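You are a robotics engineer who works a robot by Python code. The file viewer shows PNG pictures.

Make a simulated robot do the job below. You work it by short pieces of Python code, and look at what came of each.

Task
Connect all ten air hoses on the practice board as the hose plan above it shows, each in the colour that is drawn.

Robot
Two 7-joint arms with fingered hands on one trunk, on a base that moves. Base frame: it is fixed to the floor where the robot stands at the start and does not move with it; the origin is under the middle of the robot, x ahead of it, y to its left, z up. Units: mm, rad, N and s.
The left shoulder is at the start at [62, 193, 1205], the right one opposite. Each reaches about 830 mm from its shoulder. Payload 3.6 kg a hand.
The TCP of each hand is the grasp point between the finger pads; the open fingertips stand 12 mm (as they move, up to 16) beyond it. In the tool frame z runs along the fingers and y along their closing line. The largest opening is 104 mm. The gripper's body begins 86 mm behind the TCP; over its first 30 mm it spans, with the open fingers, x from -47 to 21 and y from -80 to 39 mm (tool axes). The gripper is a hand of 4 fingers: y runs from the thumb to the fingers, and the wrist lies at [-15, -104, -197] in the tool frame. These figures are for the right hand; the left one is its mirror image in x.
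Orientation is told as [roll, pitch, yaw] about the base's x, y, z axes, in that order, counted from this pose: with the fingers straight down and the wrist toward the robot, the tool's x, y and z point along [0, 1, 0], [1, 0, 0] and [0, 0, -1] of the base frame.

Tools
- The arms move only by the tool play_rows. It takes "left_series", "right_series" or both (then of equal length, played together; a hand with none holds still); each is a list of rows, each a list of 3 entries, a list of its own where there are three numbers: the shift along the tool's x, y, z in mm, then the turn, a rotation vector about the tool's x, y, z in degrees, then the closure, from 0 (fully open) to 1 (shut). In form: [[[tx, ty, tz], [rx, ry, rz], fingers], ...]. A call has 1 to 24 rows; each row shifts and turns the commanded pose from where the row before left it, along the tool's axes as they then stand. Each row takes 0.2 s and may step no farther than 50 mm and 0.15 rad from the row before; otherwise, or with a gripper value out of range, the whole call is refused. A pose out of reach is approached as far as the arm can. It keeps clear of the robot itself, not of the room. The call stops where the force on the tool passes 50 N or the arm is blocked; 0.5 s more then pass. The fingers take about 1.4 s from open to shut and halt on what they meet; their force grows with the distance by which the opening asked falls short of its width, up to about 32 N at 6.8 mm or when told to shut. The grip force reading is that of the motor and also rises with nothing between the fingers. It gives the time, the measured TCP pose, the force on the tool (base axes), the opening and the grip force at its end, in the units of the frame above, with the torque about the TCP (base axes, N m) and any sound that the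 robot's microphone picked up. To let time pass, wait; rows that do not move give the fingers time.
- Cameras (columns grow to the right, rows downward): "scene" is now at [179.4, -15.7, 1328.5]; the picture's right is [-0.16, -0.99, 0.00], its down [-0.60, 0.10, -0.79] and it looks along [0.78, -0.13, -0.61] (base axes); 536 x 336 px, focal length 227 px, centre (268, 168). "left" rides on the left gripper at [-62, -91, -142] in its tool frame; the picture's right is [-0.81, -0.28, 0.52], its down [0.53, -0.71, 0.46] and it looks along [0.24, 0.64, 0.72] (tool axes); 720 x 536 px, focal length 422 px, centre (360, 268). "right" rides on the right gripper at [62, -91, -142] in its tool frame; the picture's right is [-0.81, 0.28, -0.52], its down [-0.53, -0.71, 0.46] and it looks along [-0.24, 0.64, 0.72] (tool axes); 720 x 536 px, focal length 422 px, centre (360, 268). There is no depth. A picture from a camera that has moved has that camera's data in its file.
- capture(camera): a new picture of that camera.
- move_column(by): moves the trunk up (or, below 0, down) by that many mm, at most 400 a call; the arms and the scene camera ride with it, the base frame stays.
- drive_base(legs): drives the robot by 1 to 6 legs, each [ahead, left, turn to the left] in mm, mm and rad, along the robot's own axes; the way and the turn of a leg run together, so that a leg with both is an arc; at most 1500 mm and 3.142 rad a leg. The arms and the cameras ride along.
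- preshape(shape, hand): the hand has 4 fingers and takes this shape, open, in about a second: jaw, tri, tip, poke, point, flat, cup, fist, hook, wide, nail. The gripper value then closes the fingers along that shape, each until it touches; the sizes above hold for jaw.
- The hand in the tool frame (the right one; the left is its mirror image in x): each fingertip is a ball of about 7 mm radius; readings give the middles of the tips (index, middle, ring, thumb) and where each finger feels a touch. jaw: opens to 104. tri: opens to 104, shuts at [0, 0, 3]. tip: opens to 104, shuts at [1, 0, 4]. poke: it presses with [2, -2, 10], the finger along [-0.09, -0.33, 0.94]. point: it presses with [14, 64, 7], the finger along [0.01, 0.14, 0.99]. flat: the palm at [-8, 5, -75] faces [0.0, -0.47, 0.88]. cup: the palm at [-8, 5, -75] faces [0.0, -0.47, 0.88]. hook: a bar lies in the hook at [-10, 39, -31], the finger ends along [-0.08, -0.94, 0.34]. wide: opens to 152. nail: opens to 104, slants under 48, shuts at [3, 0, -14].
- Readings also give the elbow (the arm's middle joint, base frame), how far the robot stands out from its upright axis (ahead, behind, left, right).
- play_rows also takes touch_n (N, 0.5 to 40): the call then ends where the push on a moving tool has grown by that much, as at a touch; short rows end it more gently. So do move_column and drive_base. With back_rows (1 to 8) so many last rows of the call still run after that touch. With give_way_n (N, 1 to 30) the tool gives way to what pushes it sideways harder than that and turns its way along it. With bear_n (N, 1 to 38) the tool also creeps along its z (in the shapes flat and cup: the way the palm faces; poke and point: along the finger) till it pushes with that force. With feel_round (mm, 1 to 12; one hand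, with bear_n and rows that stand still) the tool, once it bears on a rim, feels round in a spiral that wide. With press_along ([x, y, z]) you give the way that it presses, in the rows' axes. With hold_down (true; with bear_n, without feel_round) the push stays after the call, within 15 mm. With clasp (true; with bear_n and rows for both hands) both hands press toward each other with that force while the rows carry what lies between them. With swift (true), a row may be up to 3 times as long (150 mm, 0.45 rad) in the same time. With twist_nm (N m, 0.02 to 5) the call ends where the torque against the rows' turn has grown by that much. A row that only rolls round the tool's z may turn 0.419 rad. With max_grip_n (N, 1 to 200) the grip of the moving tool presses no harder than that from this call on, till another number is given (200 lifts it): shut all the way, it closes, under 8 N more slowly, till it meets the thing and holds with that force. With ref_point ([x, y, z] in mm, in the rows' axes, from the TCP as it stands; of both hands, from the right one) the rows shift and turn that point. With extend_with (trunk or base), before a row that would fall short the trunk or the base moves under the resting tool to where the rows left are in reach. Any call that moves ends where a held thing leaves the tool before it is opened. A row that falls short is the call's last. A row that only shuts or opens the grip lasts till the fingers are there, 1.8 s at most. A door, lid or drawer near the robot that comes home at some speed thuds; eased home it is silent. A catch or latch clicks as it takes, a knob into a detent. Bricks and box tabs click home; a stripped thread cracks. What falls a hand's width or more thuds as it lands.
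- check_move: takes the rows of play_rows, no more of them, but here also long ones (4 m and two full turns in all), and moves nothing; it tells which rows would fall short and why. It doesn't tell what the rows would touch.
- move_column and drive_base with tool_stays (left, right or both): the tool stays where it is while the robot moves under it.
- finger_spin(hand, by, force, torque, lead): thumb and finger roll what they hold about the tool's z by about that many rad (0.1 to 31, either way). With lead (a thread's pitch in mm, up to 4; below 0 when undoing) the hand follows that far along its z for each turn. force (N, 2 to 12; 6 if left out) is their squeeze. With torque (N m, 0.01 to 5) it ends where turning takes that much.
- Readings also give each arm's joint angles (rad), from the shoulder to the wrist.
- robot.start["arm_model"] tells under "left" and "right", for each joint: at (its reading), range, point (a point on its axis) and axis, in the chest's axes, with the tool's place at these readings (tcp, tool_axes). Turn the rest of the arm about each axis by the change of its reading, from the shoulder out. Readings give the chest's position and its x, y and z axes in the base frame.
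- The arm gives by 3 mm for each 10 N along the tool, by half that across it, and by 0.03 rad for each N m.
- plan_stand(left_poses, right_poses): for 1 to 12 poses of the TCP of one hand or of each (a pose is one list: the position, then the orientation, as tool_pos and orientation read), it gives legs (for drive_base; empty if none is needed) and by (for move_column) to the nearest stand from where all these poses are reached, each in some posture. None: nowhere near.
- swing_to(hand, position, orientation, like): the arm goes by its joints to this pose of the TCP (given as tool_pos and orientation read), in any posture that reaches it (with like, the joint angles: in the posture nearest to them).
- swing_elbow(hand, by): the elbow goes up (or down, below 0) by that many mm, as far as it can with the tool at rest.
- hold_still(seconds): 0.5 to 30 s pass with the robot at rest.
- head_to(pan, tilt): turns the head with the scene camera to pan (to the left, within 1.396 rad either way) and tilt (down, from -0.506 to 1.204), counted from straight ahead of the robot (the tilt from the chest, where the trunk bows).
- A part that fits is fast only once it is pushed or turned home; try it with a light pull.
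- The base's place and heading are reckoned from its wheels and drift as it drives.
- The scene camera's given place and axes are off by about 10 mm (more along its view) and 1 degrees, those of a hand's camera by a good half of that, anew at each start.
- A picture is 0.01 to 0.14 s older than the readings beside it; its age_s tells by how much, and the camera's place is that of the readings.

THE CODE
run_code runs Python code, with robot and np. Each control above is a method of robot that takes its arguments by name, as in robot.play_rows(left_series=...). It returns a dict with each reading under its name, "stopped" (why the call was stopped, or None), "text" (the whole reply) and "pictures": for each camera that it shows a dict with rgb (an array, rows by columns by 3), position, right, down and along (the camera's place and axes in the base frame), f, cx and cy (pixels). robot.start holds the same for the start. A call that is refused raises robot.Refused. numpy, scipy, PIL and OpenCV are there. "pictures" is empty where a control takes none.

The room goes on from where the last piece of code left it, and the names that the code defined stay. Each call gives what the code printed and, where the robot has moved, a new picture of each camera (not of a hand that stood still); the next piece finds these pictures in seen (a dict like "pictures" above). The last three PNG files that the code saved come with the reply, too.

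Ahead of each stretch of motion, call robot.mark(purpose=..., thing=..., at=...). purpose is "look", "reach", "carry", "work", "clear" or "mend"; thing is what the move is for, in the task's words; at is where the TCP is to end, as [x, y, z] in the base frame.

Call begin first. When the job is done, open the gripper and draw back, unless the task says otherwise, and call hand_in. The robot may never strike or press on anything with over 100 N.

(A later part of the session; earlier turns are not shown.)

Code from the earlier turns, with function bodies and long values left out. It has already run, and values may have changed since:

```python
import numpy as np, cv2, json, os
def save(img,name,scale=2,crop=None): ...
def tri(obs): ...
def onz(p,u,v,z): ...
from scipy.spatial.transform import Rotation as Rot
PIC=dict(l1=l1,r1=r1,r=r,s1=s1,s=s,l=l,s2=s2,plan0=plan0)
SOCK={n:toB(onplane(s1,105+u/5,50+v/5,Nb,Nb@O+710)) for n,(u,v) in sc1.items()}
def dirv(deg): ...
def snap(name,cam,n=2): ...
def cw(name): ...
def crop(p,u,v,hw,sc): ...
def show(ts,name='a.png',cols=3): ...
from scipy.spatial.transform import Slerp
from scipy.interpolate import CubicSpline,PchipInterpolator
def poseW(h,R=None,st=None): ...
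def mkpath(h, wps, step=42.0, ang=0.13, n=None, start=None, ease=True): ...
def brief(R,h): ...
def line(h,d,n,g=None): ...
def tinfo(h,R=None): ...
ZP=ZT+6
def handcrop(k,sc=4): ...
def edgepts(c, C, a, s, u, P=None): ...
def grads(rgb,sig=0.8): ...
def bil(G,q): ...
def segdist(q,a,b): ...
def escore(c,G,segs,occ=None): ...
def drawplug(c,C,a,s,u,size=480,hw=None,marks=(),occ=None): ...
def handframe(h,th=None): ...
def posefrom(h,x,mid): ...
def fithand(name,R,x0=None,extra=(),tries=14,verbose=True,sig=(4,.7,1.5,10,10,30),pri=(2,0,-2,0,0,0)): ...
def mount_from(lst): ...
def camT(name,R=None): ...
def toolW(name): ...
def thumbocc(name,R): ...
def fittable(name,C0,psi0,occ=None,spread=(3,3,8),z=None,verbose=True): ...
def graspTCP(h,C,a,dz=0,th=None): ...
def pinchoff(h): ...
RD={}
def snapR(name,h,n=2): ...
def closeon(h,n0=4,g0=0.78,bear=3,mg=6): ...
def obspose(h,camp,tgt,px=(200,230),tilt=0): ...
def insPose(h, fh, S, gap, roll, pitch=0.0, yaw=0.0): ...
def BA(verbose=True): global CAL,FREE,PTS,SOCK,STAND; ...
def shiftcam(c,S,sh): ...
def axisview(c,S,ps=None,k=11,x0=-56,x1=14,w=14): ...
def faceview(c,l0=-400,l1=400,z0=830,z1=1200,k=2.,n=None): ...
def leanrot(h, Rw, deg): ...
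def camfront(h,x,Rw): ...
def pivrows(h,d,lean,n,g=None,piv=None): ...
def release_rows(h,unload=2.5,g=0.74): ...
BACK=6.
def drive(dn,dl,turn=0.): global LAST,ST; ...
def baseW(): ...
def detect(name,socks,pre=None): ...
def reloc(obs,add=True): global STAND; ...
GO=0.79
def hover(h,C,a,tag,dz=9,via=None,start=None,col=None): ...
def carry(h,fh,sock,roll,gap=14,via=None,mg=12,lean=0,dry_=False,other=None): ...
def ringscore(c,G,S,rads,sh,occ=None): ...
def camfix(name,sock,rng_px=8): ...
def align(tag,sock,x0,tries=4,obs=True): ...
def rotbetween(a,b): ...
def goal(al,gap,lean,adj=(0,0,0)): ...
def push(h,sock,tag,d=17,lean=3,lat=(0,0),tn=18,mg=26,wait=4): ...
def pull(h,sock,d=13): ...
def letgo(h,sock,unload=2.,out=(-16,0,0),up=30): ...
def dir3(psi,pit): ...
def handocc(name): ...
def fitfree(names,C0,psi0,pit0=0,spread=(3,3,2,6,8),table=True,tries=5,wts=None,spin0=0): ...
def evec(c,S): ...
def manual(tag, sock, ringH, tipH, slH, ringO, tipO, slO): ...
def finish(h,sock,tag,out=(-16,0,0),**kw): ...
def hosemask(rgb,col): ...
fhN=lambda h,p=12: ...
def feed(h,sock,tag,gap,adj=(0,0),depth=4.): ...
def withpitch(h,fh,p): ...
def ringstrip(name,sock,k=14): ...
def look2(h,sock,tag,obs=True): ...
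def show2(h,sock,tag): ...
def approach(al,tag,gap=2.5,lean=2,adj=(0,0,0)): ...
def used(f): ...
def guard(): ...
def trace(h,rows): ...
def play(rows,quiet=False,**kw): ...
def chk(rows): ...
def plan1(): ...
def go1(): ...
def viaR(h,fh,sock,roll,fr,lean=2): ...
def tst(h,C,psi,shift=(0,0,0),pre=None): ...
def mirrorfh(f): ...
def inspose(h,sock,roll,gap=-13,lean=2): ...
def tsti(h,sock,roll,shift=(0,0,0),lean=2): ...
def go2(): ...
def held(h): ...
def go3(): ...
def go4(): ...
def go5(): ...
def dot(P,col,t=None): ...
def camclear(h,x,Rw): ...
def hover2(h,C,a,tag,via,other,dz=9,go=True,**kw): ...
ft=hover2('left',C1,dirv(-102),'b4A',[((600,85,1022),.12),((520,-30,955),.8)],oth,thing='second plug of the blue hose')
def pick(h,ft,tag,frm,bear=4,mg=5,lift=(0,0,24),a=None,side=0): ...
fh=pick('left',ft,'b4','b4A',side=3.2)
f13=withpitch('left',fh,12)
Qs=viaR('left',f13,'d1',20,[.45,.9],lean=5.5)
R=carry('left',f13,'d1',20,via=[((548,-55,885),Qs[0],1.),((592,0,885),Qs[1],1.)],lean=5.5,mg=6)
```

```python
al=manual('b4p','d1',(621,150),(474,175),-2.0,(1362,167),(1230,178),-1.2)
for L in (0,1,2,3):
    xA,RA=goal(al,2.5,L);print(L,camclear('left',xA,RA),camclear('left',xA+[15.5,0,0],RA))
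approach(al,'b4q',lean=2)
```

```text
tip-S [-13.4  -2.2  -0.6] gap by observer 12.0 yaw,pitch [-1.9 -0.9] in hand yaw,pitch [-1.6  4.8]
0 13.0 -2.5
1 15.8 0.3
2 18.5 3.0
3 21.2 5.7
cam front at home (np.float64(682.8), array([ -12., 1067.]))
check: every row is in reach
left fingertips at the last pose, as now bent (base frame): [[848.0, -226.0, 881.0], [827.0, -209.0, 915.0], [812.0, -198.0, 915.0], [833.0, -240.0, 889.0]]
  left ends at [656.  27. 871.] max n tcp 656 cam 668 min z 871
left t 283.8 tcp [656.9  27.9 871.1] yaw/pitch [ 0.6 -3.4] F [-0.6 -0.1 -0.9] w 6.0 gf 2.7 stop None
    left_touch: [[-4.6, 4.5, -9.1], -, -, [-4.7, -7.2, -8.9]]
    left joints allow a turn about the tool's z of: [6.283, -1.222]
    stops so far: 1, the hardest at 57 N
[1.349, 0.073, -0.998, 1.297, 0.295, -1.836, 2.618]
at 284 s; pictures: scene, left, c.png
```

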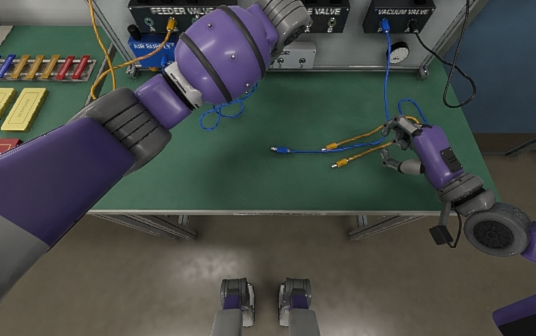

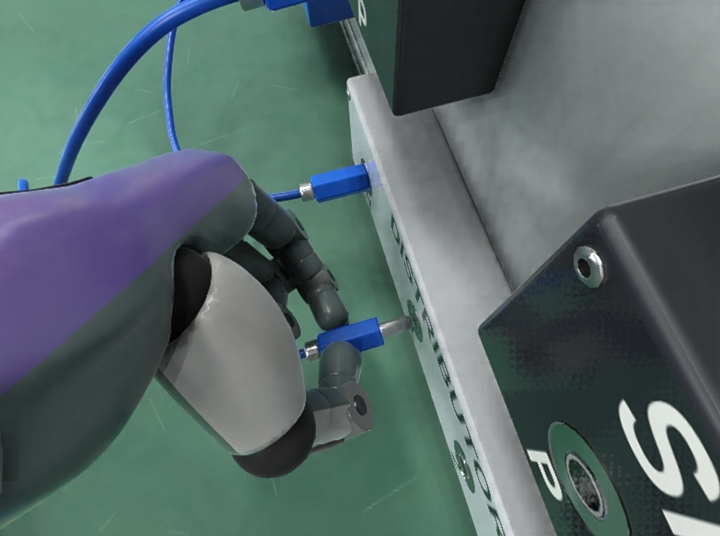

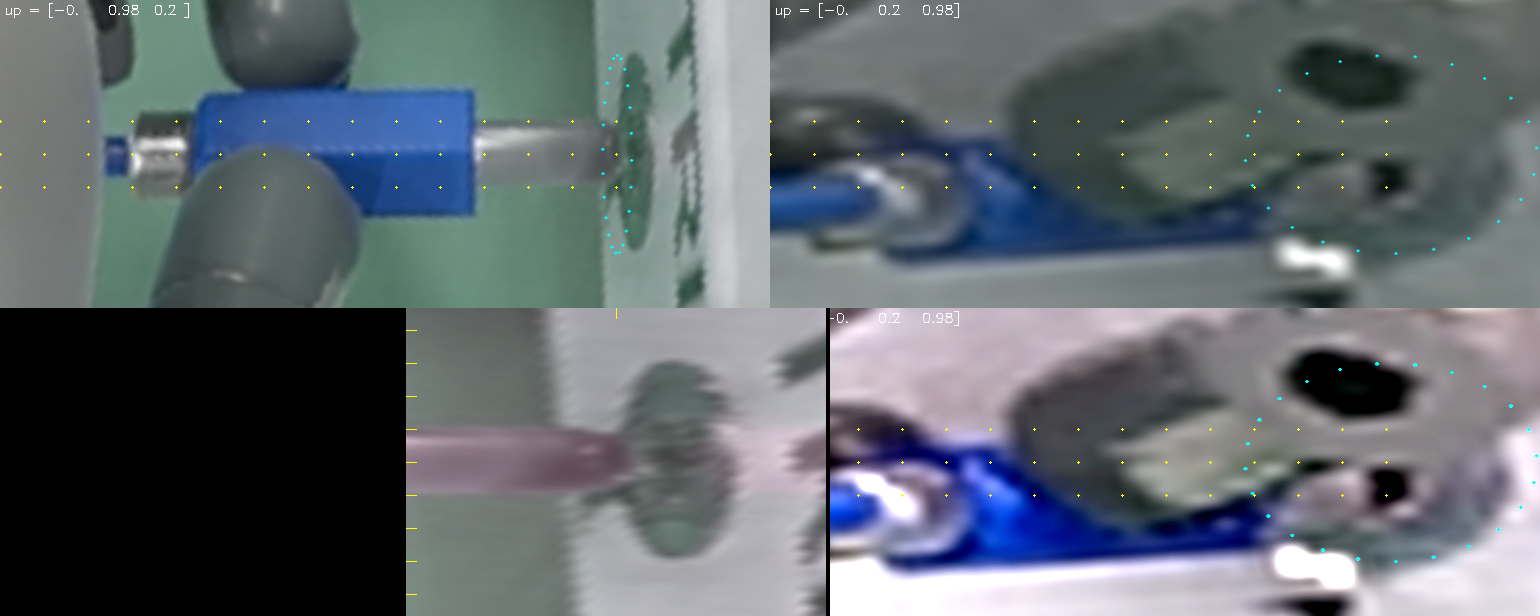

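```python
ims=feed('left','d1','b4r',1.7,(0,.5));print(camclear('left',*poseW('left')))
```

```text
left t 285.1 tcp [661.5  28.1 871. ] yaw/pitch [ 0.6 -3.4] F [-1.4  0.2 -0.8] w 6.3 gf 3.3 stop None
    left_touch: [[-2.4, 3.9, -8.9], -, -, [-4.5, -8.1, -9.1]]
    left joints allow a turn about the tool's z of: [6.283, -1.222]
    stops so far: 1, the hardest at 57 N
  tips W [659.5  41.5 881.5] [657.7  20.7 888.8] tool [-4.5, 9.1, -13.8] [-2.2, -12.8, -14.7] M [-0.   -0.03  0.03]
11.5
at 285 s; pictures: scene, left, a.png
```

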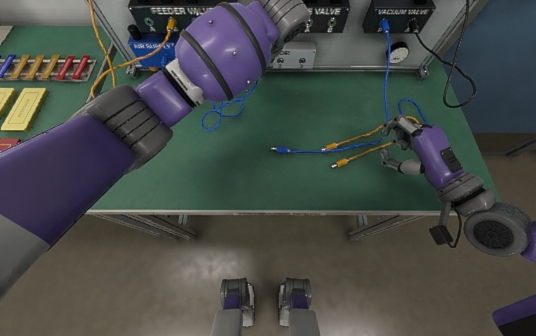

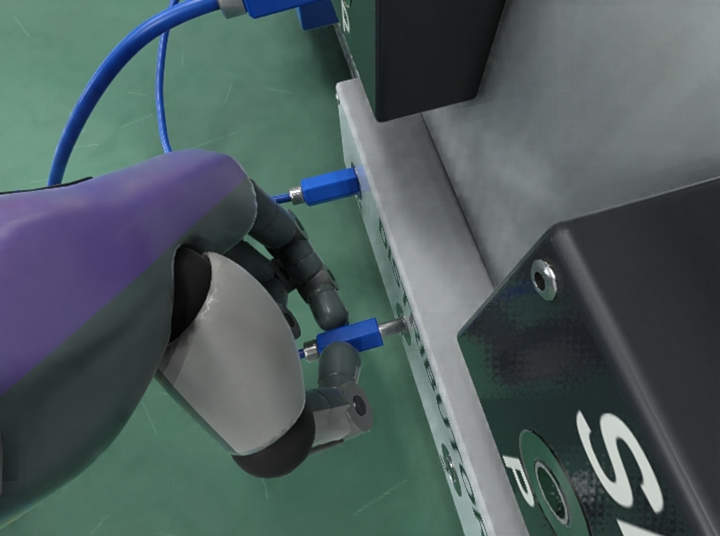

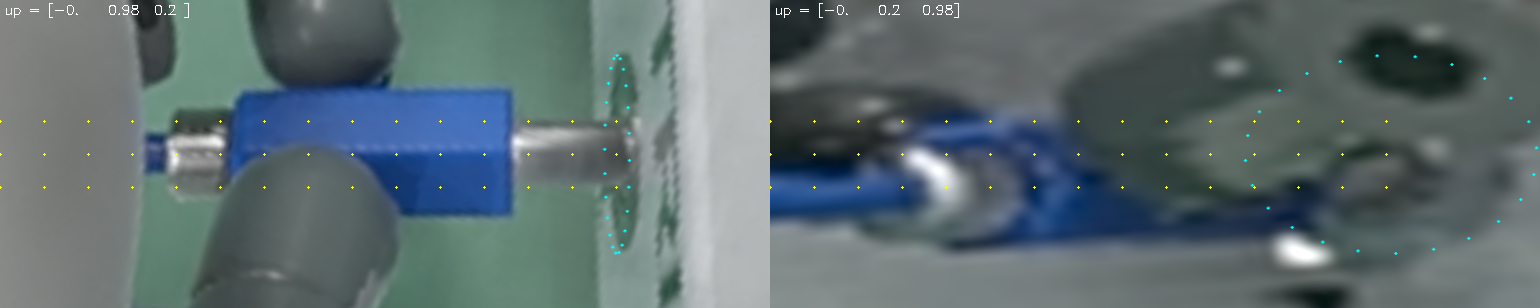

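```python
w=finish('left','d1','b4s',out=(-36,0,0),lat=(.2,.5),lean=2)
if w is not None:
    rows={'left':mkpath('left',[w])};print([camclear('left',*t) for t in trace('left',rows['left'])])
    play(rows);snap('s20','scene',6);snapR('l33','left',3);snapR('r18','right',3);save(PIC['r18']['rgb'],'b.png',1.6)
```

```text
left t 288.3 tcp [674.6  26.6 870.8] yaw/pitch [ 0.8 -1.8] F [-12.7  -0.3   0.1] w 4.7 gf 25.8 stop None
    left_touch: [[-3.5, 4.0, -8.5], -, -, [-4.8, -8.9, -9.1]]
    left joints allow a turn about the tool's z of: [6.283, -1.222]
    heard: snap
    stops so far: 1, the hardest at 57 N
  tips W [672.3  39.2 881.6] [669.1  18.7 888.1] tool [-4.6, 8.2, -13.9] [-0.8, -13.2, -14.7] M [ 0.01 -0.11 -0.03]
left t 289.6 tcp [672.4  27.8 871.2] yaw/pitch [ 0.9 -1.6] F [ 7.2 -3.  -0.7] w 4.1 gf 26.5 stop None
    left_touch: [[-3.7, 3.4, -9.5], -, -, [-5.6, -9.1, -8.0]]
    left joints allow a turn about the tool's z of: [6.283, -1.222]
    stops so far: 1, the hardest at 57 N
  hand moved [-2.2  1.2  0.4]
[24.2, 39.8]
left t 291.5 tcp [638.3  38.7 900. ] yaw/pitch [ 1.1 -1.4] F [ 1.   0.1 -0.4] w 26.9 gf 0.0 stop None
    left joints allow a turn about the tool's z of: [6.283, -0.524]
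    stops so far: 1, the hardest at 57 N
at 292 s; pictures: scene, left, a.png, b.png
```

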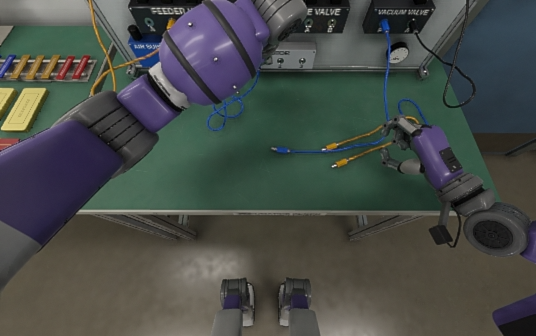

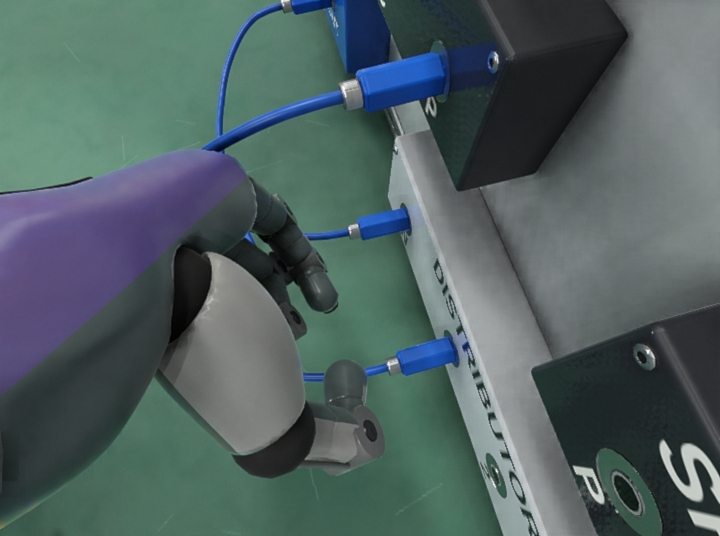

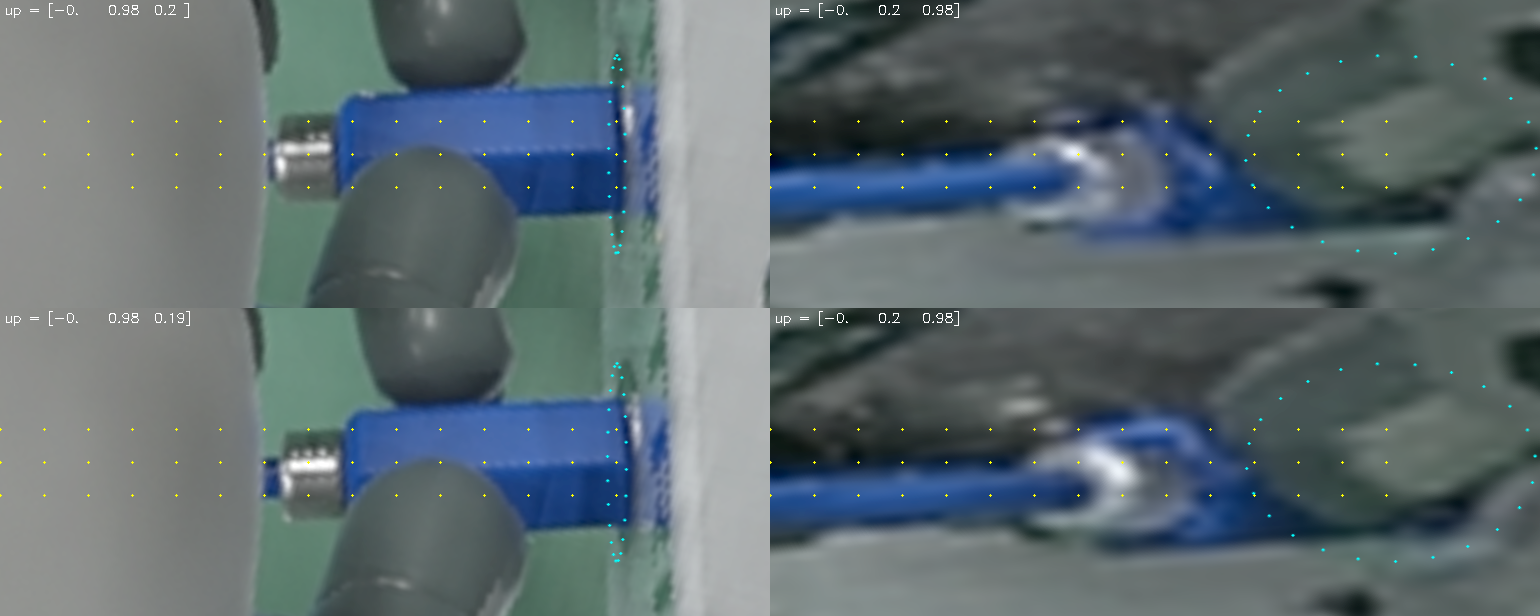

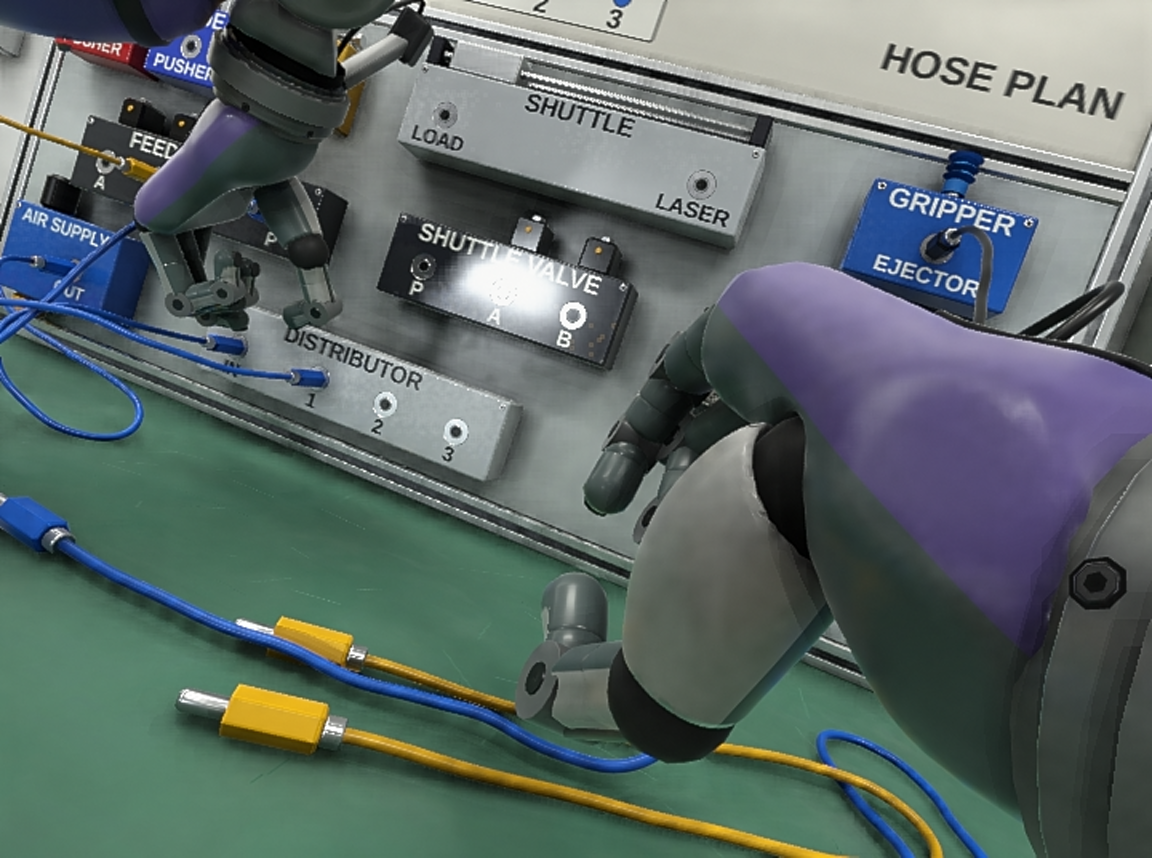

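```python
c=cw('s20');C1=onz(c,282,150,ZP);print(C1)
ft2=fitfree(['r18','b4l'],np.array([C1[0],C1[1],ZP]),84,spread=(4,4,1,5,2))
xo,Ro=obspose('left',np.array([285,225,940.]),SOCK['d2'],tilt=15);print(xo,xo+Ro@[15,-104,-197])
sl=Slerp([0,1],Rot.from_matrix([poseW('left')[1],Ro]))
oth=[((590,22,985),sl(.05).as_matrix(),GO),((500,90,1040),sl(.5).as_matrix(),None),((435,190,970),sl(.92).as_matrix(),None),(xo,Ro,None)]
hover2('right',ft2['C'],dirv(ft2['psi']),'b5A',[((440,-170,905),.3),((455,-60,890),.85)],oth,go=False)
tsti('right','d2',35,lean=11)
```

```text
[460.29 -28.05 826.8 ]
   -540 [460.4 -28.9 826. ] psi,pitch,spin [81.9  1.2 -0.4]
   -540 [460.4 -28.9 826. ] psi,pitch,spin [81.8  1.  -0.5]
   -540 [460.4 -28.9 826.1] psi,pitch,spin [82.   1.3 -0. ]
   -439 [459.3 -33.7 826.8] psi,pitch,spin [80.3 -1.3 -3.3]
[457.96 205.39 895.4 ] [273.55 319.43 948.66]
check: left hand would fall short: row 4, 11, 12, 13, 14, 15, 16, 17 (row 4: joint 6, 7 at its end (1 is at the shoulder); short by 12.0 mm and 0.052 rad; another posture of the arm reaches the last pose; with extend_with the robot looks for a place from which the rows are in reach)
left fingertips at the last pose, as now bent (base frame): [[826.0, 25.0, 919.0], [821.0, 66.0, 922.0], [834.0, 81.0, 921.0], [808.0, 48.0, 891.0]]
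right fingertips at the last pose, as now bent (base frame): [[667.0, -161.0, 836.0], [634.0, -160.0, 860.0], [617.0, -168.0, 860.0], [643.0, -132.0, 837.0]]
  left ends at [458. 205. 895.] max n tcp 629 cam 634 min z 895
  right ends at [461. -31. 824.] max n tcp 461 cam 373 min z 824
right d2 35 (0, 0, 0) (np.float64(683.9), array([ -32., 1069.])) wrist [ 577.  -34. 1071.] right hand would fall short: row 1, 2 (row 1: the arm would meet the other arm; short by 47.0 mm and 0.401 rad; the last pose is in reach with the trunk moved b
at 292 s; pictures: scene, a.png
```

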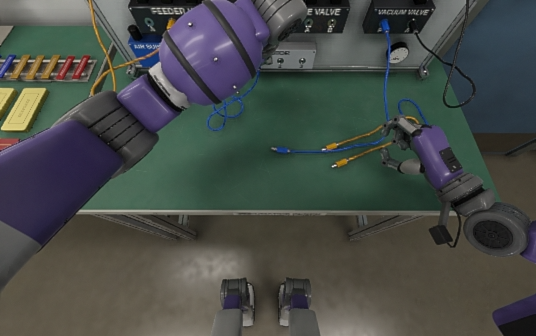

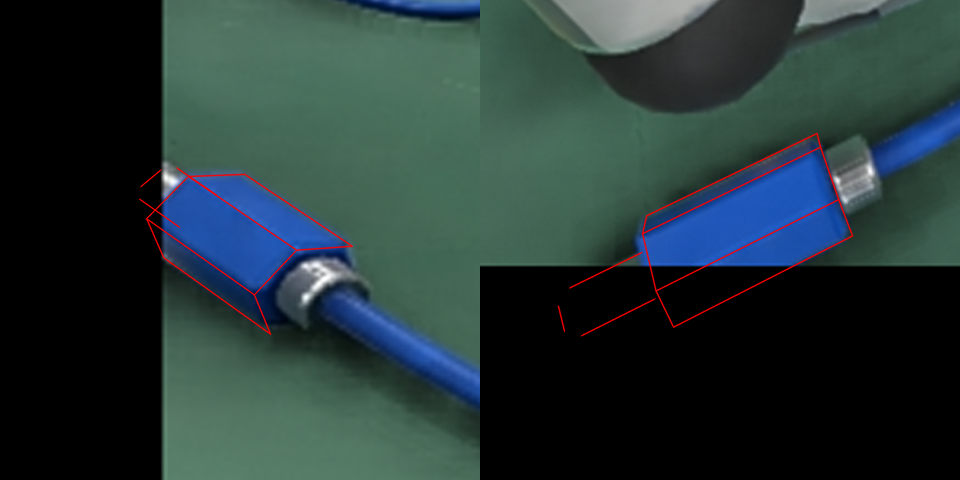

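```python
def tryp(h,wps):
    rows={h:mkpath(h,wps,step=36)};v=rows[h]
    t=robot.check_move(**{h+'_series':v[:24]})['text'].split('\n')[0];return len(v),t[:170]
Qc=poseW('left')[1];Qr=Rot.from_rotvec([-np.radians(22),0,0]).as_matrix()@Qc
for cam,tl in (((285,225,940),15),((300,260,945),15),((330,250,945),15),((330,250,945),0),((330,250,945),30)):
    xo,Ro=obspose('left',np.array(cam,float),SOCK['d2'],tilt=tl);sl=Slerp([0,1],Rot.from_matrix([Qr,Ro]))
    oth=[((598,26,975),Slerp([0,1],Rot.from_matrix([Qc,Qr]))(.7).as_matrix(),GO),((540,90,1030),sl(.35).as_matrix(),None),((xo[0]-5,xo[1]-10,975),sl(.9).as_matrix(),None),(xo,Ro,None)]
    print(cam,tl,xo.round(0),tryp('left',oth))
```

```text
(285, 225, 940) 15 [458. 205. 895.] (21, 'left hand would fall short: row 11, 12, 13, 14, 15, 16, 17, 18, 19 (row 11: joint 4 at its end (1 is at the shoulder); short by 13.0 mm and 0.087 rad; another posture of ')
(300, 260, 945) 15 [471. 227. 899.] (21, 'left hand would fall short: row 11, 12, 13, 14, 15, 16, 17, 18, 19 (row 11: joint 4 at its end (1 is at the shoulder); short by 12.0 mm and 0.087 rad; another posture of ')
(330, 250, 945) 15 [500. 214. 898.] (21, 'left hand would fall short: row 11, 12, 13, 14, 15, 16, 17, 18, 19 (row 11: joint 4 at its end (1 is at the shoulder); short by 5.0 mm and 0.035 rad; another posture of t')
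(330, 250, 945) 0 [504. 215. 918.] (22, 'left hand would fall short: row 12, 13, 14, 15, 16, 17, 18, 19, 20 (row 12: joint 4 at its end (1 is at the shoulder); short by 8.0 mm and 0.07 rad; another posture of th')
(330, 250, 945) 30 [492. 208. 879.] (20, 'left hand would fall short: row 11, 12, 13, 14, 15, 16, 17, 18 (row 11: joint 4 at its end (1 is at the shoulder); short by 18.0 mm and 0.122 rad; another posture of the ')
at 292 s; pictures: scene
```

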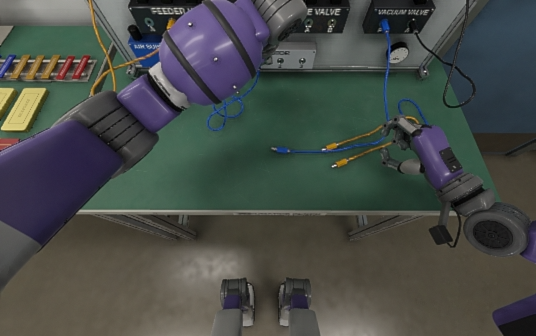

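```python
def curve(P,n=60):
    P=np.array(P,float);t=np.r_[0,np.cumsum(np.linalg.norm(np.diff(P,axis=0),axis=1))];return PchipInterpolator(t,P)(np.linspace(0,t[-1],n))
LOOPS={'Y1':curve([(686,210,980),(656,210,980),(610,222,972),(560,255,958),(510,295,948),(489,317,951),(500,340,975),(560,335,1040),(610,315,1072),(656,305,1080),(686,305,1080)]),
 'B2':curve([(686,99,980),(656,99,980),(610,103,968),(560,112,930),(520,125,890),(490,140,865),(500,150,850),(530,110,865),(580,60,878),(656,29,883),(686,29,883)]),
 'B1':curve([(686,260,893),(656,260,893),(610,225,865),(590,150,840),(590,80,830),(560,58,830),(545,100,850),(580,135,872),(656,99,883),(686,99,883)])}
HP=np.array([(-3,19,-14,8),(-5,35,-22,9),(-5,47,-37,10),(12,45,-42,10),(30,45,-45,10),(9,5,-45,10),(25,0,-52,10),(-5,38,-62,10),(30,38,-65,10),(-8,25,-88,15),(32,25,-88,15),(-2,-19,-15,8),(-2,-44,-19,10),(0,-47,-40,10),(0,-45,-62,15),(0,-42,-92,22),(12,-15,-110,30),(12,-45,-135,35),(14,-75,-165,40),(15,-104,-197,45),(-67,-105,-157,18)],float)
def handpts(h,x,Q): return x+(HP[:,:3]*[1 if h=='left' else -1,1,1])@Q.T
def loopclear(h,poses,skip=()):
    out={}
    for k,C in LOOPS.items():
        if k in skip: continue
        out[k]=min((round(float((np.linalg.norm(handpts(h,p,Q)[:,None]-C[None],axis=2).min(1)-HP[:,3]-2.5).min())),i) for i,(p,Q) in enumerate(poses))
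    return out
for cam in ((330,280,945),(310,290,945),(345,270,940)):
  xo,Ro=obspose('left',np.array(cam,float),SOCK['d2'],tilt=15);sl=Slerp([0,1],Rot.from_matrix([Qr,Ro]))
  for mid,fr_ in (((545,200,1005),.55),((530,195,985),.7),((520,215,985),.6)):
    oth=[((598,24,985),Slerp([0,1],Rot.from_matrix([Qc,Qr]))(.6).as_matrix(),GO),((575,115,1025),sl(.25).as_matrix(),None),(mid,sl(fr_).as_matrix(),None),(xo,Ro,None)]
    print(cam,mid,xo.round(0),tryp('left',oth),loopclear('left',trace('left',mkpath('left',oth,step=20,ang=.07))))
```

```text
(330, 280, 945) (545, 200, 1005) [498. 235. 899.] (21, 'left hand would fall short: row 20 (row 20: joint 7 at its end (1 is at the shoulder); short by 9.0 mm and 0.052 rad; another posture of the arm reaches the last pose; wi') {'Y1': (-2, 36), 'B2': (5, 0), 'B1': (36, 0)}
(330, 280, 945) (530, 195, 985) [498. 235. 899.] (21, 'left hand would fall short: row 20, 21 (row 20: joint 7 at its end (1 is at the shoulder); short by 8.0 mm and 0.052 rad; another posture of the arm reaches the last pose') {'Y1': (-1, 36), 'B2': (5, 0), 'B1': (36, 0)}
(330, 280, 945) (520, 215, 985) [498. 235. 899.] (21, 'left hand would fall short: row 20 (row 20: joint 7 at its end (1 is at the shoulder); short by 7.0 mm and 0.052 rad; another posture of the arm reaches the last pose; wi') {'Y1': (-1, 36), 'B2': (5, 0), 'B1': (36, 0)}
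(310, 290, 945) (545, 200, 1005) [478. 247. 900.] (21, 'left hand would fall short: row 20 (row 20: joint 7 at its end (1 is at the shoulder); short by 19.0 mm and 0.122 rad; another posture of the arm reaches the last pose; w') {'Y1': (2, 36), 'B2': (5, 0), 'B1': (36, 0)}
(310, 290, 945) (530, 195, 985) [478. 247. 900.] (21, 'left hand would fall short: row 20, 21 (row 20: joint 7 at its end (1 is at the shoulder); short by 11.0 mm and 0.052 rad; another posture of the arm reaches the last pos') {'Y1': (3, 37), 'B2': (5, 0), 'B1': (36, 0)}
(310, 290, 945) (520, 215, 985) [478. 247. 900.] (21, 'left hand would fall short: row 20 (row 20: joint 7 at its end (1 is at the shoulder); short by 15.0 mm and 0.122 rad; another posture of the arm reaches the last pose; w') {'Y1': (2, 36), 'B2': (5, 0), 'B1': (36, 0)}
(345, 270, 940) (545, 200, 1005) [513. 224. 895.] (21, 'left hand would fall short: row 20 (row 20: joint 7 at its end (1 is at the shoulder); short by 7.0 mm and 0.052 rad; another posture of the arm reaches the last pose; wi') {'Y1': (-5, 36), 'B2': (5, 0), 'B1': (36, 0)}
(345, 270, 940) (530, 195, 985) [513. 224. 895.] (21, 'left hand would fall short: row 20 (row 20: joint 7 at its end (1 is at the shoulder); short by 4.0 mm and 0.017 rad; another posture of the arm reaches the last pose; wi') {'Y1': (-4, 36), 'B2': (5, 0), 'B1': (36, 0)}
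(345, 270, 940) (520, 215, 985) [513. 224. 895.] (21, 'left hand would fall short: row 20 (row 20: joint 7 at its end (1 is at the shoulder); short by 6.0 mm and 0.052 rad; another posture of the arm reaches the last pose; wi') {'Y1': (-4, 35), 'B2': (5, 0), 'B1': (36, 0)}
at 292 s; pictures: scene
```

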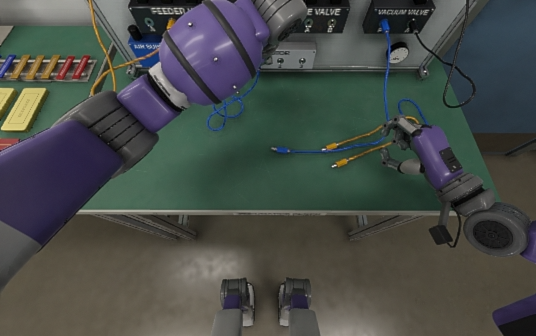

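```python
OPT=[]
for cam in ((315,255,940),(330,245,940)):
  for tl,px in ((0,(200,230)),(0,(200,160)),(10,(150,160)),(10,(260,160)),(-10,(200,200))):
    xo,Ro=obspose('left',np.array(cam,float),SOCK['d2'],px=px,tilt=tl);sl=Slerp([0,1],Rot.from_matrix([Qr,Ro]))
    oth=[((598,24,985),Slerp([0,1],Rot.from_matrix([Qc,Qr]))(.6).as_matrix(),GO),((575,115,1025),sl(.25).as_matrix(),None),((535,195,990),sl(.6).as_matrix(),None),(xo,Ro,None)]
    OPT.append(oth);print(len(OPT)-1,cam,tl,px,xo.round(0),tryp('left',oth)[1][:110],loopclear('left',trace('left',mkpath('left',oth,step=20,ang=.07))),handpts('left',xo,Ro)[:,2].min().round())
```

```text
0 (315, 255, 940) 0 (200, 230) [490. 222. 915.] every row is in reach {'Y1': (36, 37), 'B2': (5, 0), 'B1': (36, 0)} 895.0
1 (315, 255, 940) 0 (200, 160) [488. 238. 895.] every row is in reach {'Y1': (17, 37), 'B2': (5, 0), 'B1': (37, 0)} 880.0
2 (315, 255, 940) 10 (150, 160) [487. 249. 888.] every row is in reach {'Y1': (0, 35), 'B2': (5, 0), 'B1': (36, 0)} 873.0
3 (315, 255, 940) 10 (260, 160) [476. 217. 869.] every row is in reach {'Y1': (11, 34), 'B2': (5, 0), 'B1': (36, 0)} 859.0
4 (315, 255, 940) -10 (200, 200) [492. 229. 921.] every row is in reach {'Y1': (40, 39), 'B2': (4, 0), 'B1': (36, 0)} 902.0
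5 (330, 245, 940) 0 (200, 230) [505. 212. 914.] every row is in reach {'Y1': (34, 37), 'B2': (5, 0), 'B1': (36, 0)} 894.0
6 (330, 245, 940) 0 (200, 160) [503. 228. 894.] every row is in reach {'Y1': (14, 37), 'B2': (5, 0), 'B1': (37, 0)} 879.0
7 (330, 245, 940) 10 (150, 160) [502. 238. 887.] every row is in reach {'Y1': (-2, 35), 'B2': (5, 0), 'B1': (36, 0)} 872.0
8 (330, 245, 940) 10 (260, 160) [490. 207. 869.] every row is in reach {'Y1': (11, 33), 'B2': (5, 0), 'B1': (36, 0)} 859.0
9 (330, 245, 940) -10 (200, 200) [507. 218. 920.] every row is in reach {'Y1': (38, 40), 'B2': (4, 0), 'B1': (36, 0)} 901.0
at 292 s; pictures: scene
```

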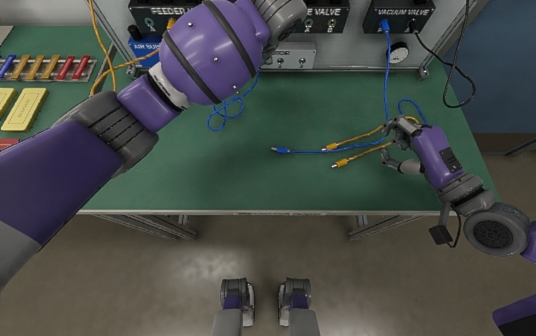

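```python
ft=hover2('right',ft2['C'],dirv(ft2['psi']),'b5A',[((440,-170,905),.3),((455,-60,890),.85)],OPT[5],thing='second plug of the blue hose from vacuum valve P')
```

```text
check: every row is in reach
left fingertips at the last pose, as now bent (base frame): [[858.0, -5.0, 939.0], [857.0, 37.0, 943.0], [871.0, 50.0, 947.0], [850.0, 22.0, 909.0]]
right fingertips at the last pose, as now bent (base frame): [[667.0, -161.0, 836.0], [634.0, -160.0, 860.0], [618.0, -168.0, 860.0], [644.0, -132.0, 837.0]]
  left ends at [505. 212. 914.] max n tcp 629 cam 636 min z 914
  right ends at [461. -31. 824.] max n tcp 461 cam 373 min z 824
left t 296.7 tcp [506.2 210.  913.7] yaw/pitch [-99.6 -19. ] F [ 0.5 -0.6 -0.6] w 22.0 gf 0.1 stop None
    left joints allow a turn about the tool's z of: [0.524, -2.793]
    right joints allow a turn about the tool's z of: [1.047, -5.934]
    stops so far: 1, the hardest at 57 N
right t 296.7 tcp [459.9 -29.9 822.4] yaw/pitch [82.  -0.2] F [-1.1  0.1  0. ] w 21.3 gf 0.0 stop None
    left joints allow a turn about the tool's z of: [0.524, -2.793]
    right joints allow a turn about the tool's z of: [1.047, -5.934]
    stops so far: 1, the hardest at 57 N
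b5A plug [462.3 -29.7 826.8] psi 81.0 spin -2 score [-715, -714, -714, -711, -674]
at 297 s; pictures: scene, right, left, a.png
```

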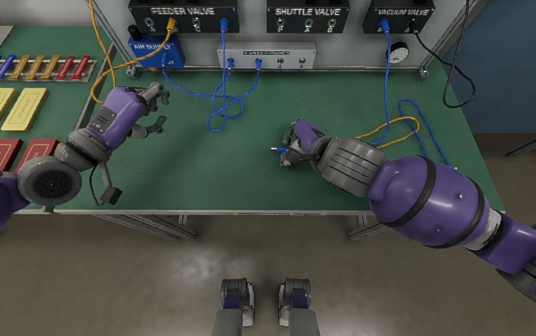

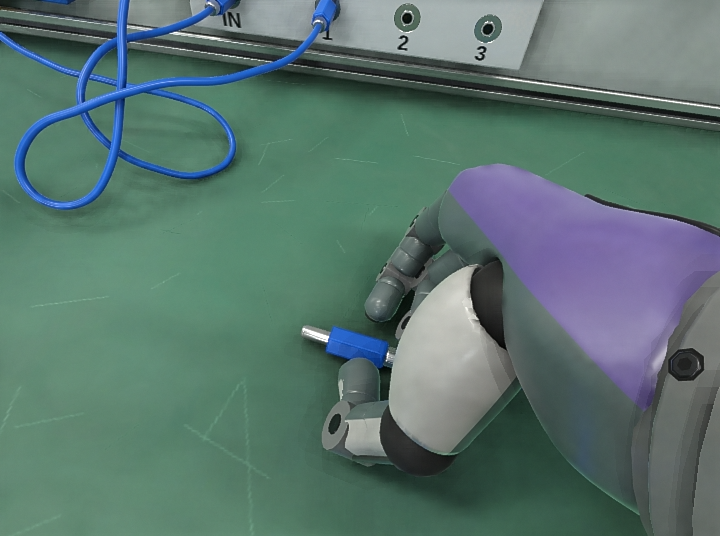

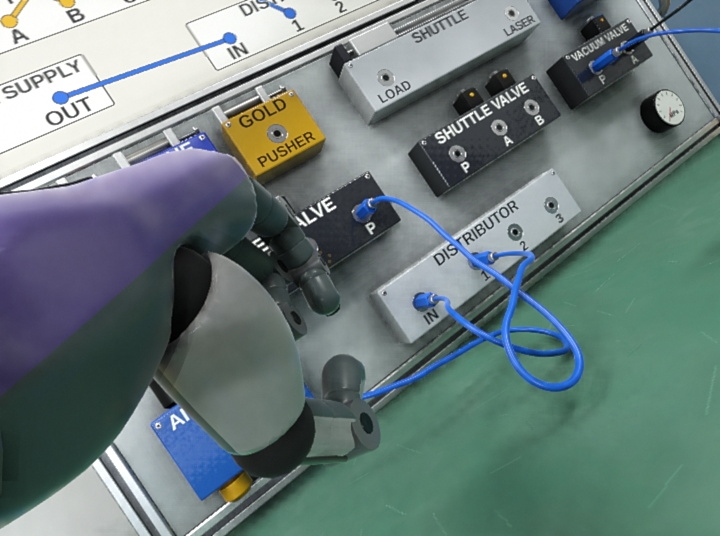

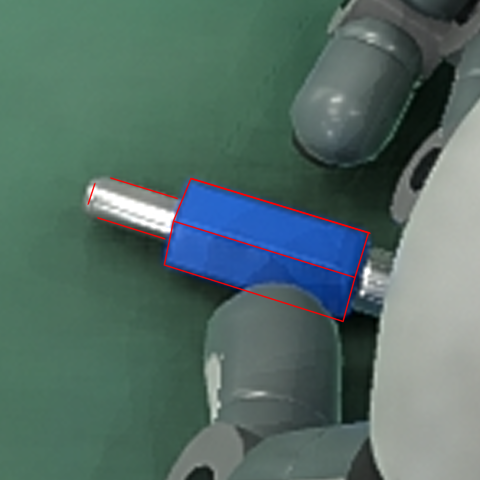

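```python
fh=pick('right',ft,'b5','b5A')
if held('right'):
    f13=withpitch('right',fh,8);L_=f13['x'][4]-6;Qs=viaR('right',f13,'d2',35,[.3,.85],lean=L_)
    R=carry('right',f13,'d2',35,via=[((485,-32,905),Qs[0],1.),((575,-32,900),Qs[1],1.)],lean=L_,mg=6)
    if R is not None: show2('right','d2','b5p');print(camclear('right',*poseW('right')))
```

```text
right t 299.2 tcp [462.9 -31.3 814.3] yaw/pitch [81.1 -0. ] F [ 0.6 -0.   4.7] w 8.5 gf 5.0 stop None
    right_touch: [[0.2, 9.1, -9.0], -, -, [1.1, -10.3, -10.9]]
    right joints allow a turn about the tool's z of: [1.047, -5.934]
    stops so far: 1, the hardest at 57 N
  tips W [471.9 -35.9 826.4] [448.2 -33.4 828. ] tool [2.9, 9.7, -12.1] [2.6, -14.1, -14.2] M [-0.02 -0.03  0.  ]
right t 300.3 tcp [461.2 -32.  836.8] yaw/pitch [81. -0.] F [-0.2  0.2 -0.5] w 6.6 gf 3.2 stop None
    right_touch: [[3.7, 4.1, -10.5], -, -, [4.1, -7.8, -9.6]]
    right joints allow a turn about the tool's z of: [1.571, -5.934]
    stops so far: 1, the hardest at 57 N
  tips W [469.2 -37.1 849.3] [447.6 -34.5 851.2] tool [2.5, 8.8, -12.8] [2.7, -13.0, -14.9] M [0.01 0.02 0.01]
along,left,up,yaw,pitch,spin [ 5.6  0.2 -0.2  2.   3.2 -2.9]
along,left,up,yaw,pitch,spin [ 6.1  0.2 -2.6  0.5  5.9 -5.3]
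cam front at home (np.float64(688.7), array([ -34., 1072.]))
check: every row is in reach
right fingertips at the last pose, as now bent (base frame): [[787.0, -273.0, 878.0], [761.0, -261.0, 912.0], [750.0, -248.0, 914.0], [798.0, -260.0, 892.0]]
  right ends at [644. -21. 872.] max n tcp 644 cam 663 min z 848
right t 303.9 tcp [644.6 -20.9 872.5] yaw/pitch [ 3.5 -5.2] F [-0.2 -0.1  0.1] w 6.1 gf 2.9 stop None
    right_touch: [[3.4, 3.8, -9.1], -, -, [4.1, -7.7, -9.6]]
    right joints allow a turn about the tool's z of: [1.047, -6.283]
    stops so far: 1, the hardest at 57 N
  tips W [643.1 -36.9 878.7] [641.6 -18.7 892.1] tool [3.9, 9.6, -13.8] [2.7, -13.0, -14.9] M [-0.01 -0.01  0.  ]
[1.166, 0.154, -0.696, 1.503, 0.332, -1.789, 2.468]
21.5
at 304 s; pictures: scene, right, a.png, c.png
```

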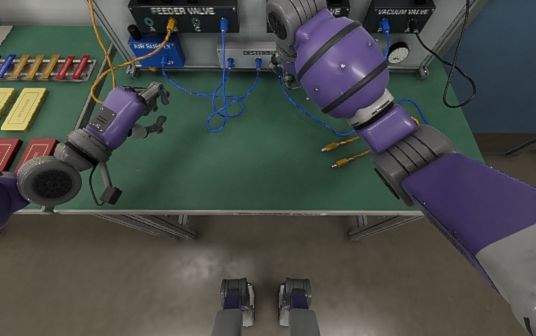

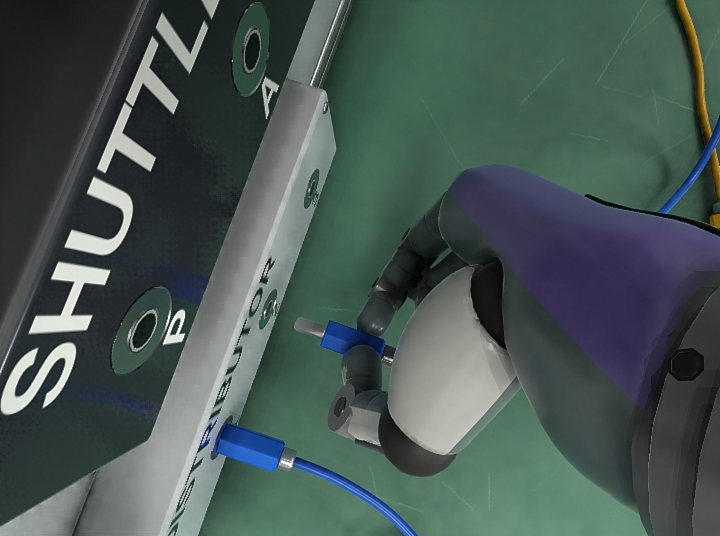

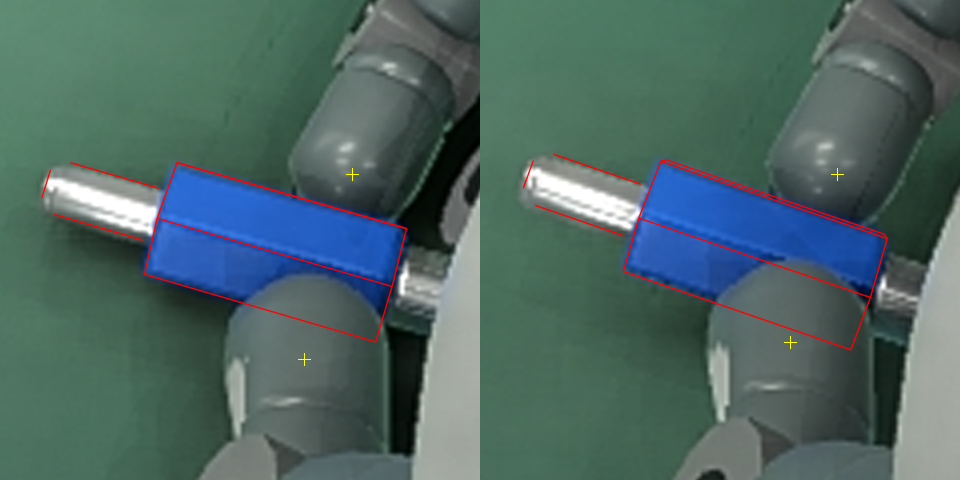

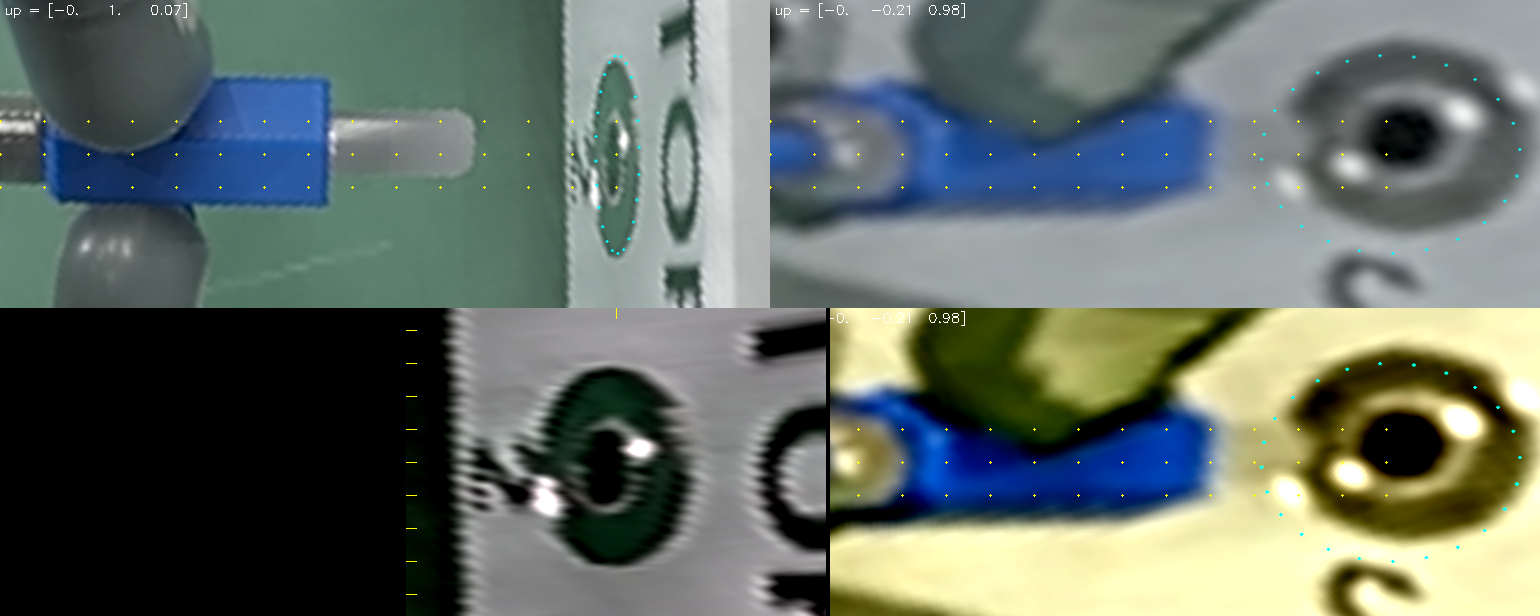

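```python
al=manual('b5p','d2',(615,158),(474,144.5),-.8,(1404,135),(1260,141),1.2)
for L in (0,1,2,3,4):
    xA,RA=goal(al,2.5,L);print(L,camclear('right',xA,RA),camclear('right',xA+[15.5,0,0],RA))
approach(al,'b5q',lean=3)
```

```text
tip-S [-12.8   1.3  -0.3] gap by observer 13.1 yaw,pitch [-0.9  1. ] in hand yaw,pitch [0.1 7.6]
0 8.5 -7.0
1 11.2 -4.3
2 14.0 -1.5
3 16.7 1.2
4 19.5 4.0
cam front at home (np.float64(684.6), array([ -33., 1073.]))
check: every row is in reach
right fingertips at the last pose, as now bent (base frame): [[794.0, -281.0, 878.0], [767.0, -268.0, 912.0], [755.0, -255.0, 914.0], [805.0, -268.0, 891.0]]
  right ends at [655. -22. 872.] max n tcp 655 cam 670 min z 872
right t 305.0 tcp [653.7 -21.  870.6] yaw/pitch [ 2.7 -3.8] F [1.  0.1 0.3] w 6.1 gf 2.7 stop None
    right_touch: [[1.7, 4.0, -9.3], -, -, [4.0, -8.6, -8.6]]
    right joints allow a turn about the tool's z of: [1.745, -6.283]
    stops so far: 1, the hardest at 57 N
[1.171, 0.147, -0.698, 1.473, 0.311, -1.752, 2.471]
at 305 s; pictures: scene, right, c.png
```

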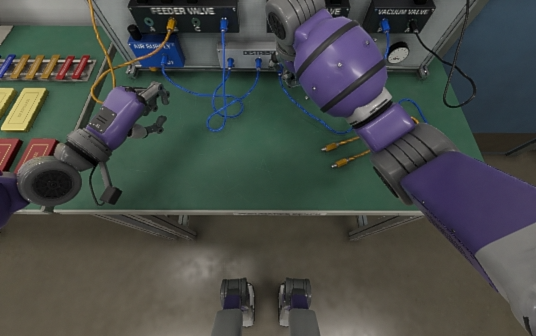

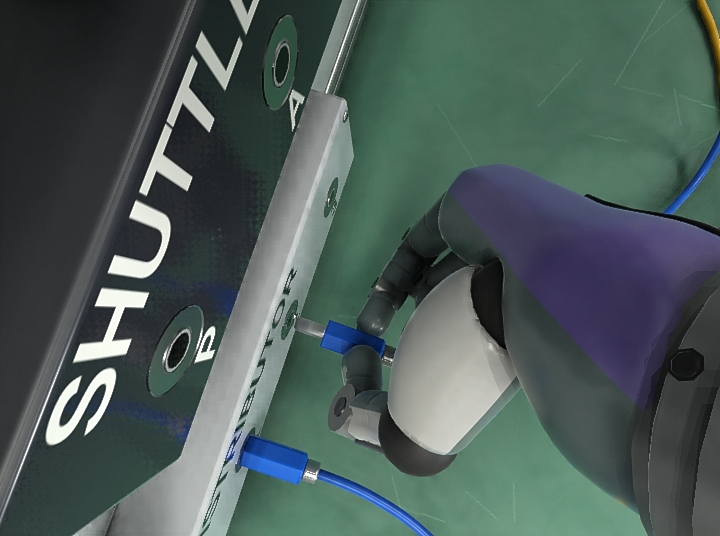

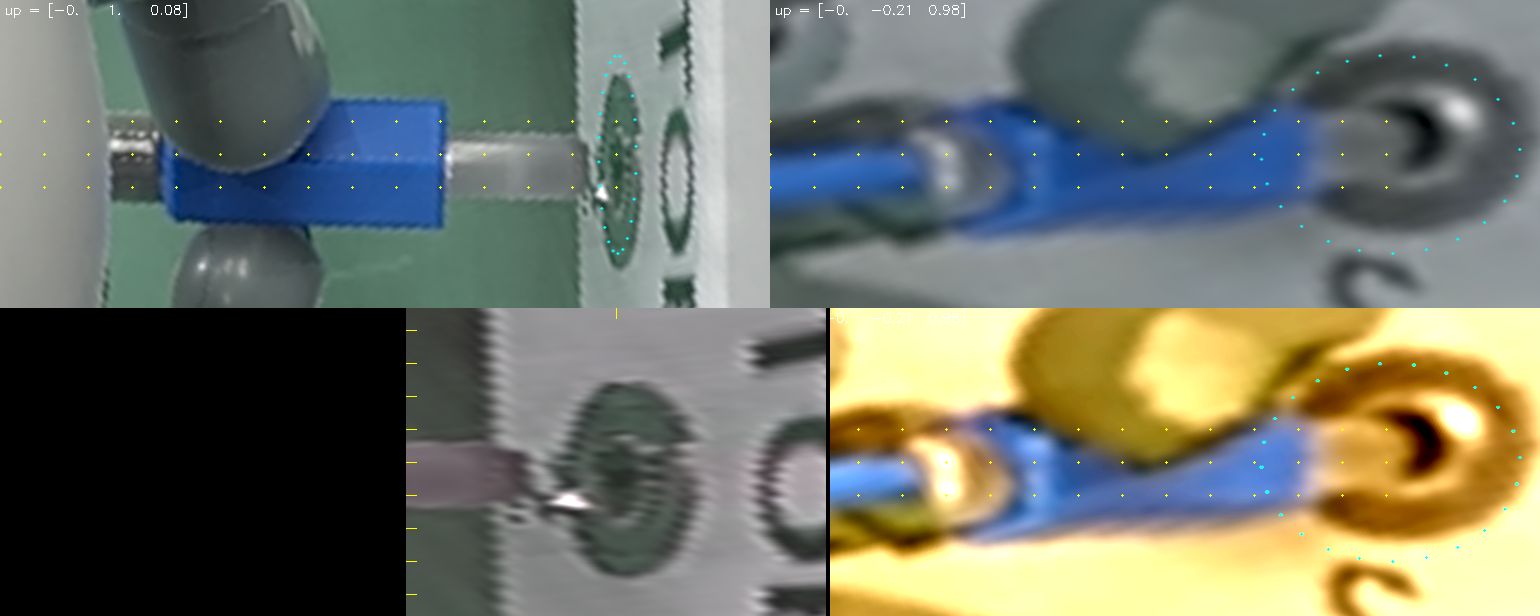

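```python
ims=feed('right','d2','b5r',2.7,(-.4,.7));print(camclear('right',*poseW('right')))
```

```text
right t 306.8 tcp [660.7 -21.7 873.2] yaw/pitch [ 2.6 -3.8] F [-2.1  0.2  0. ] w 6.1 gf 3.1 stop None
    right_touch: [[4.8, 3.8, -9.0], -, -, [3.1, -8.3, -10.4]]
    right joints allow a turn about the tool's z of: [1.571, -6.283]
    stops so far: 1, the hardest at 57 N
  tips W [659.3 -37.3 878.5] [657.3 -19.5 892.7] tool [4.0, 9.7, -12.7] [2.7, -13.0, -14.9] M [ 0.01 -0.01  0.01]
10.4
at 307 s; pictures: scene, right, a.png
```

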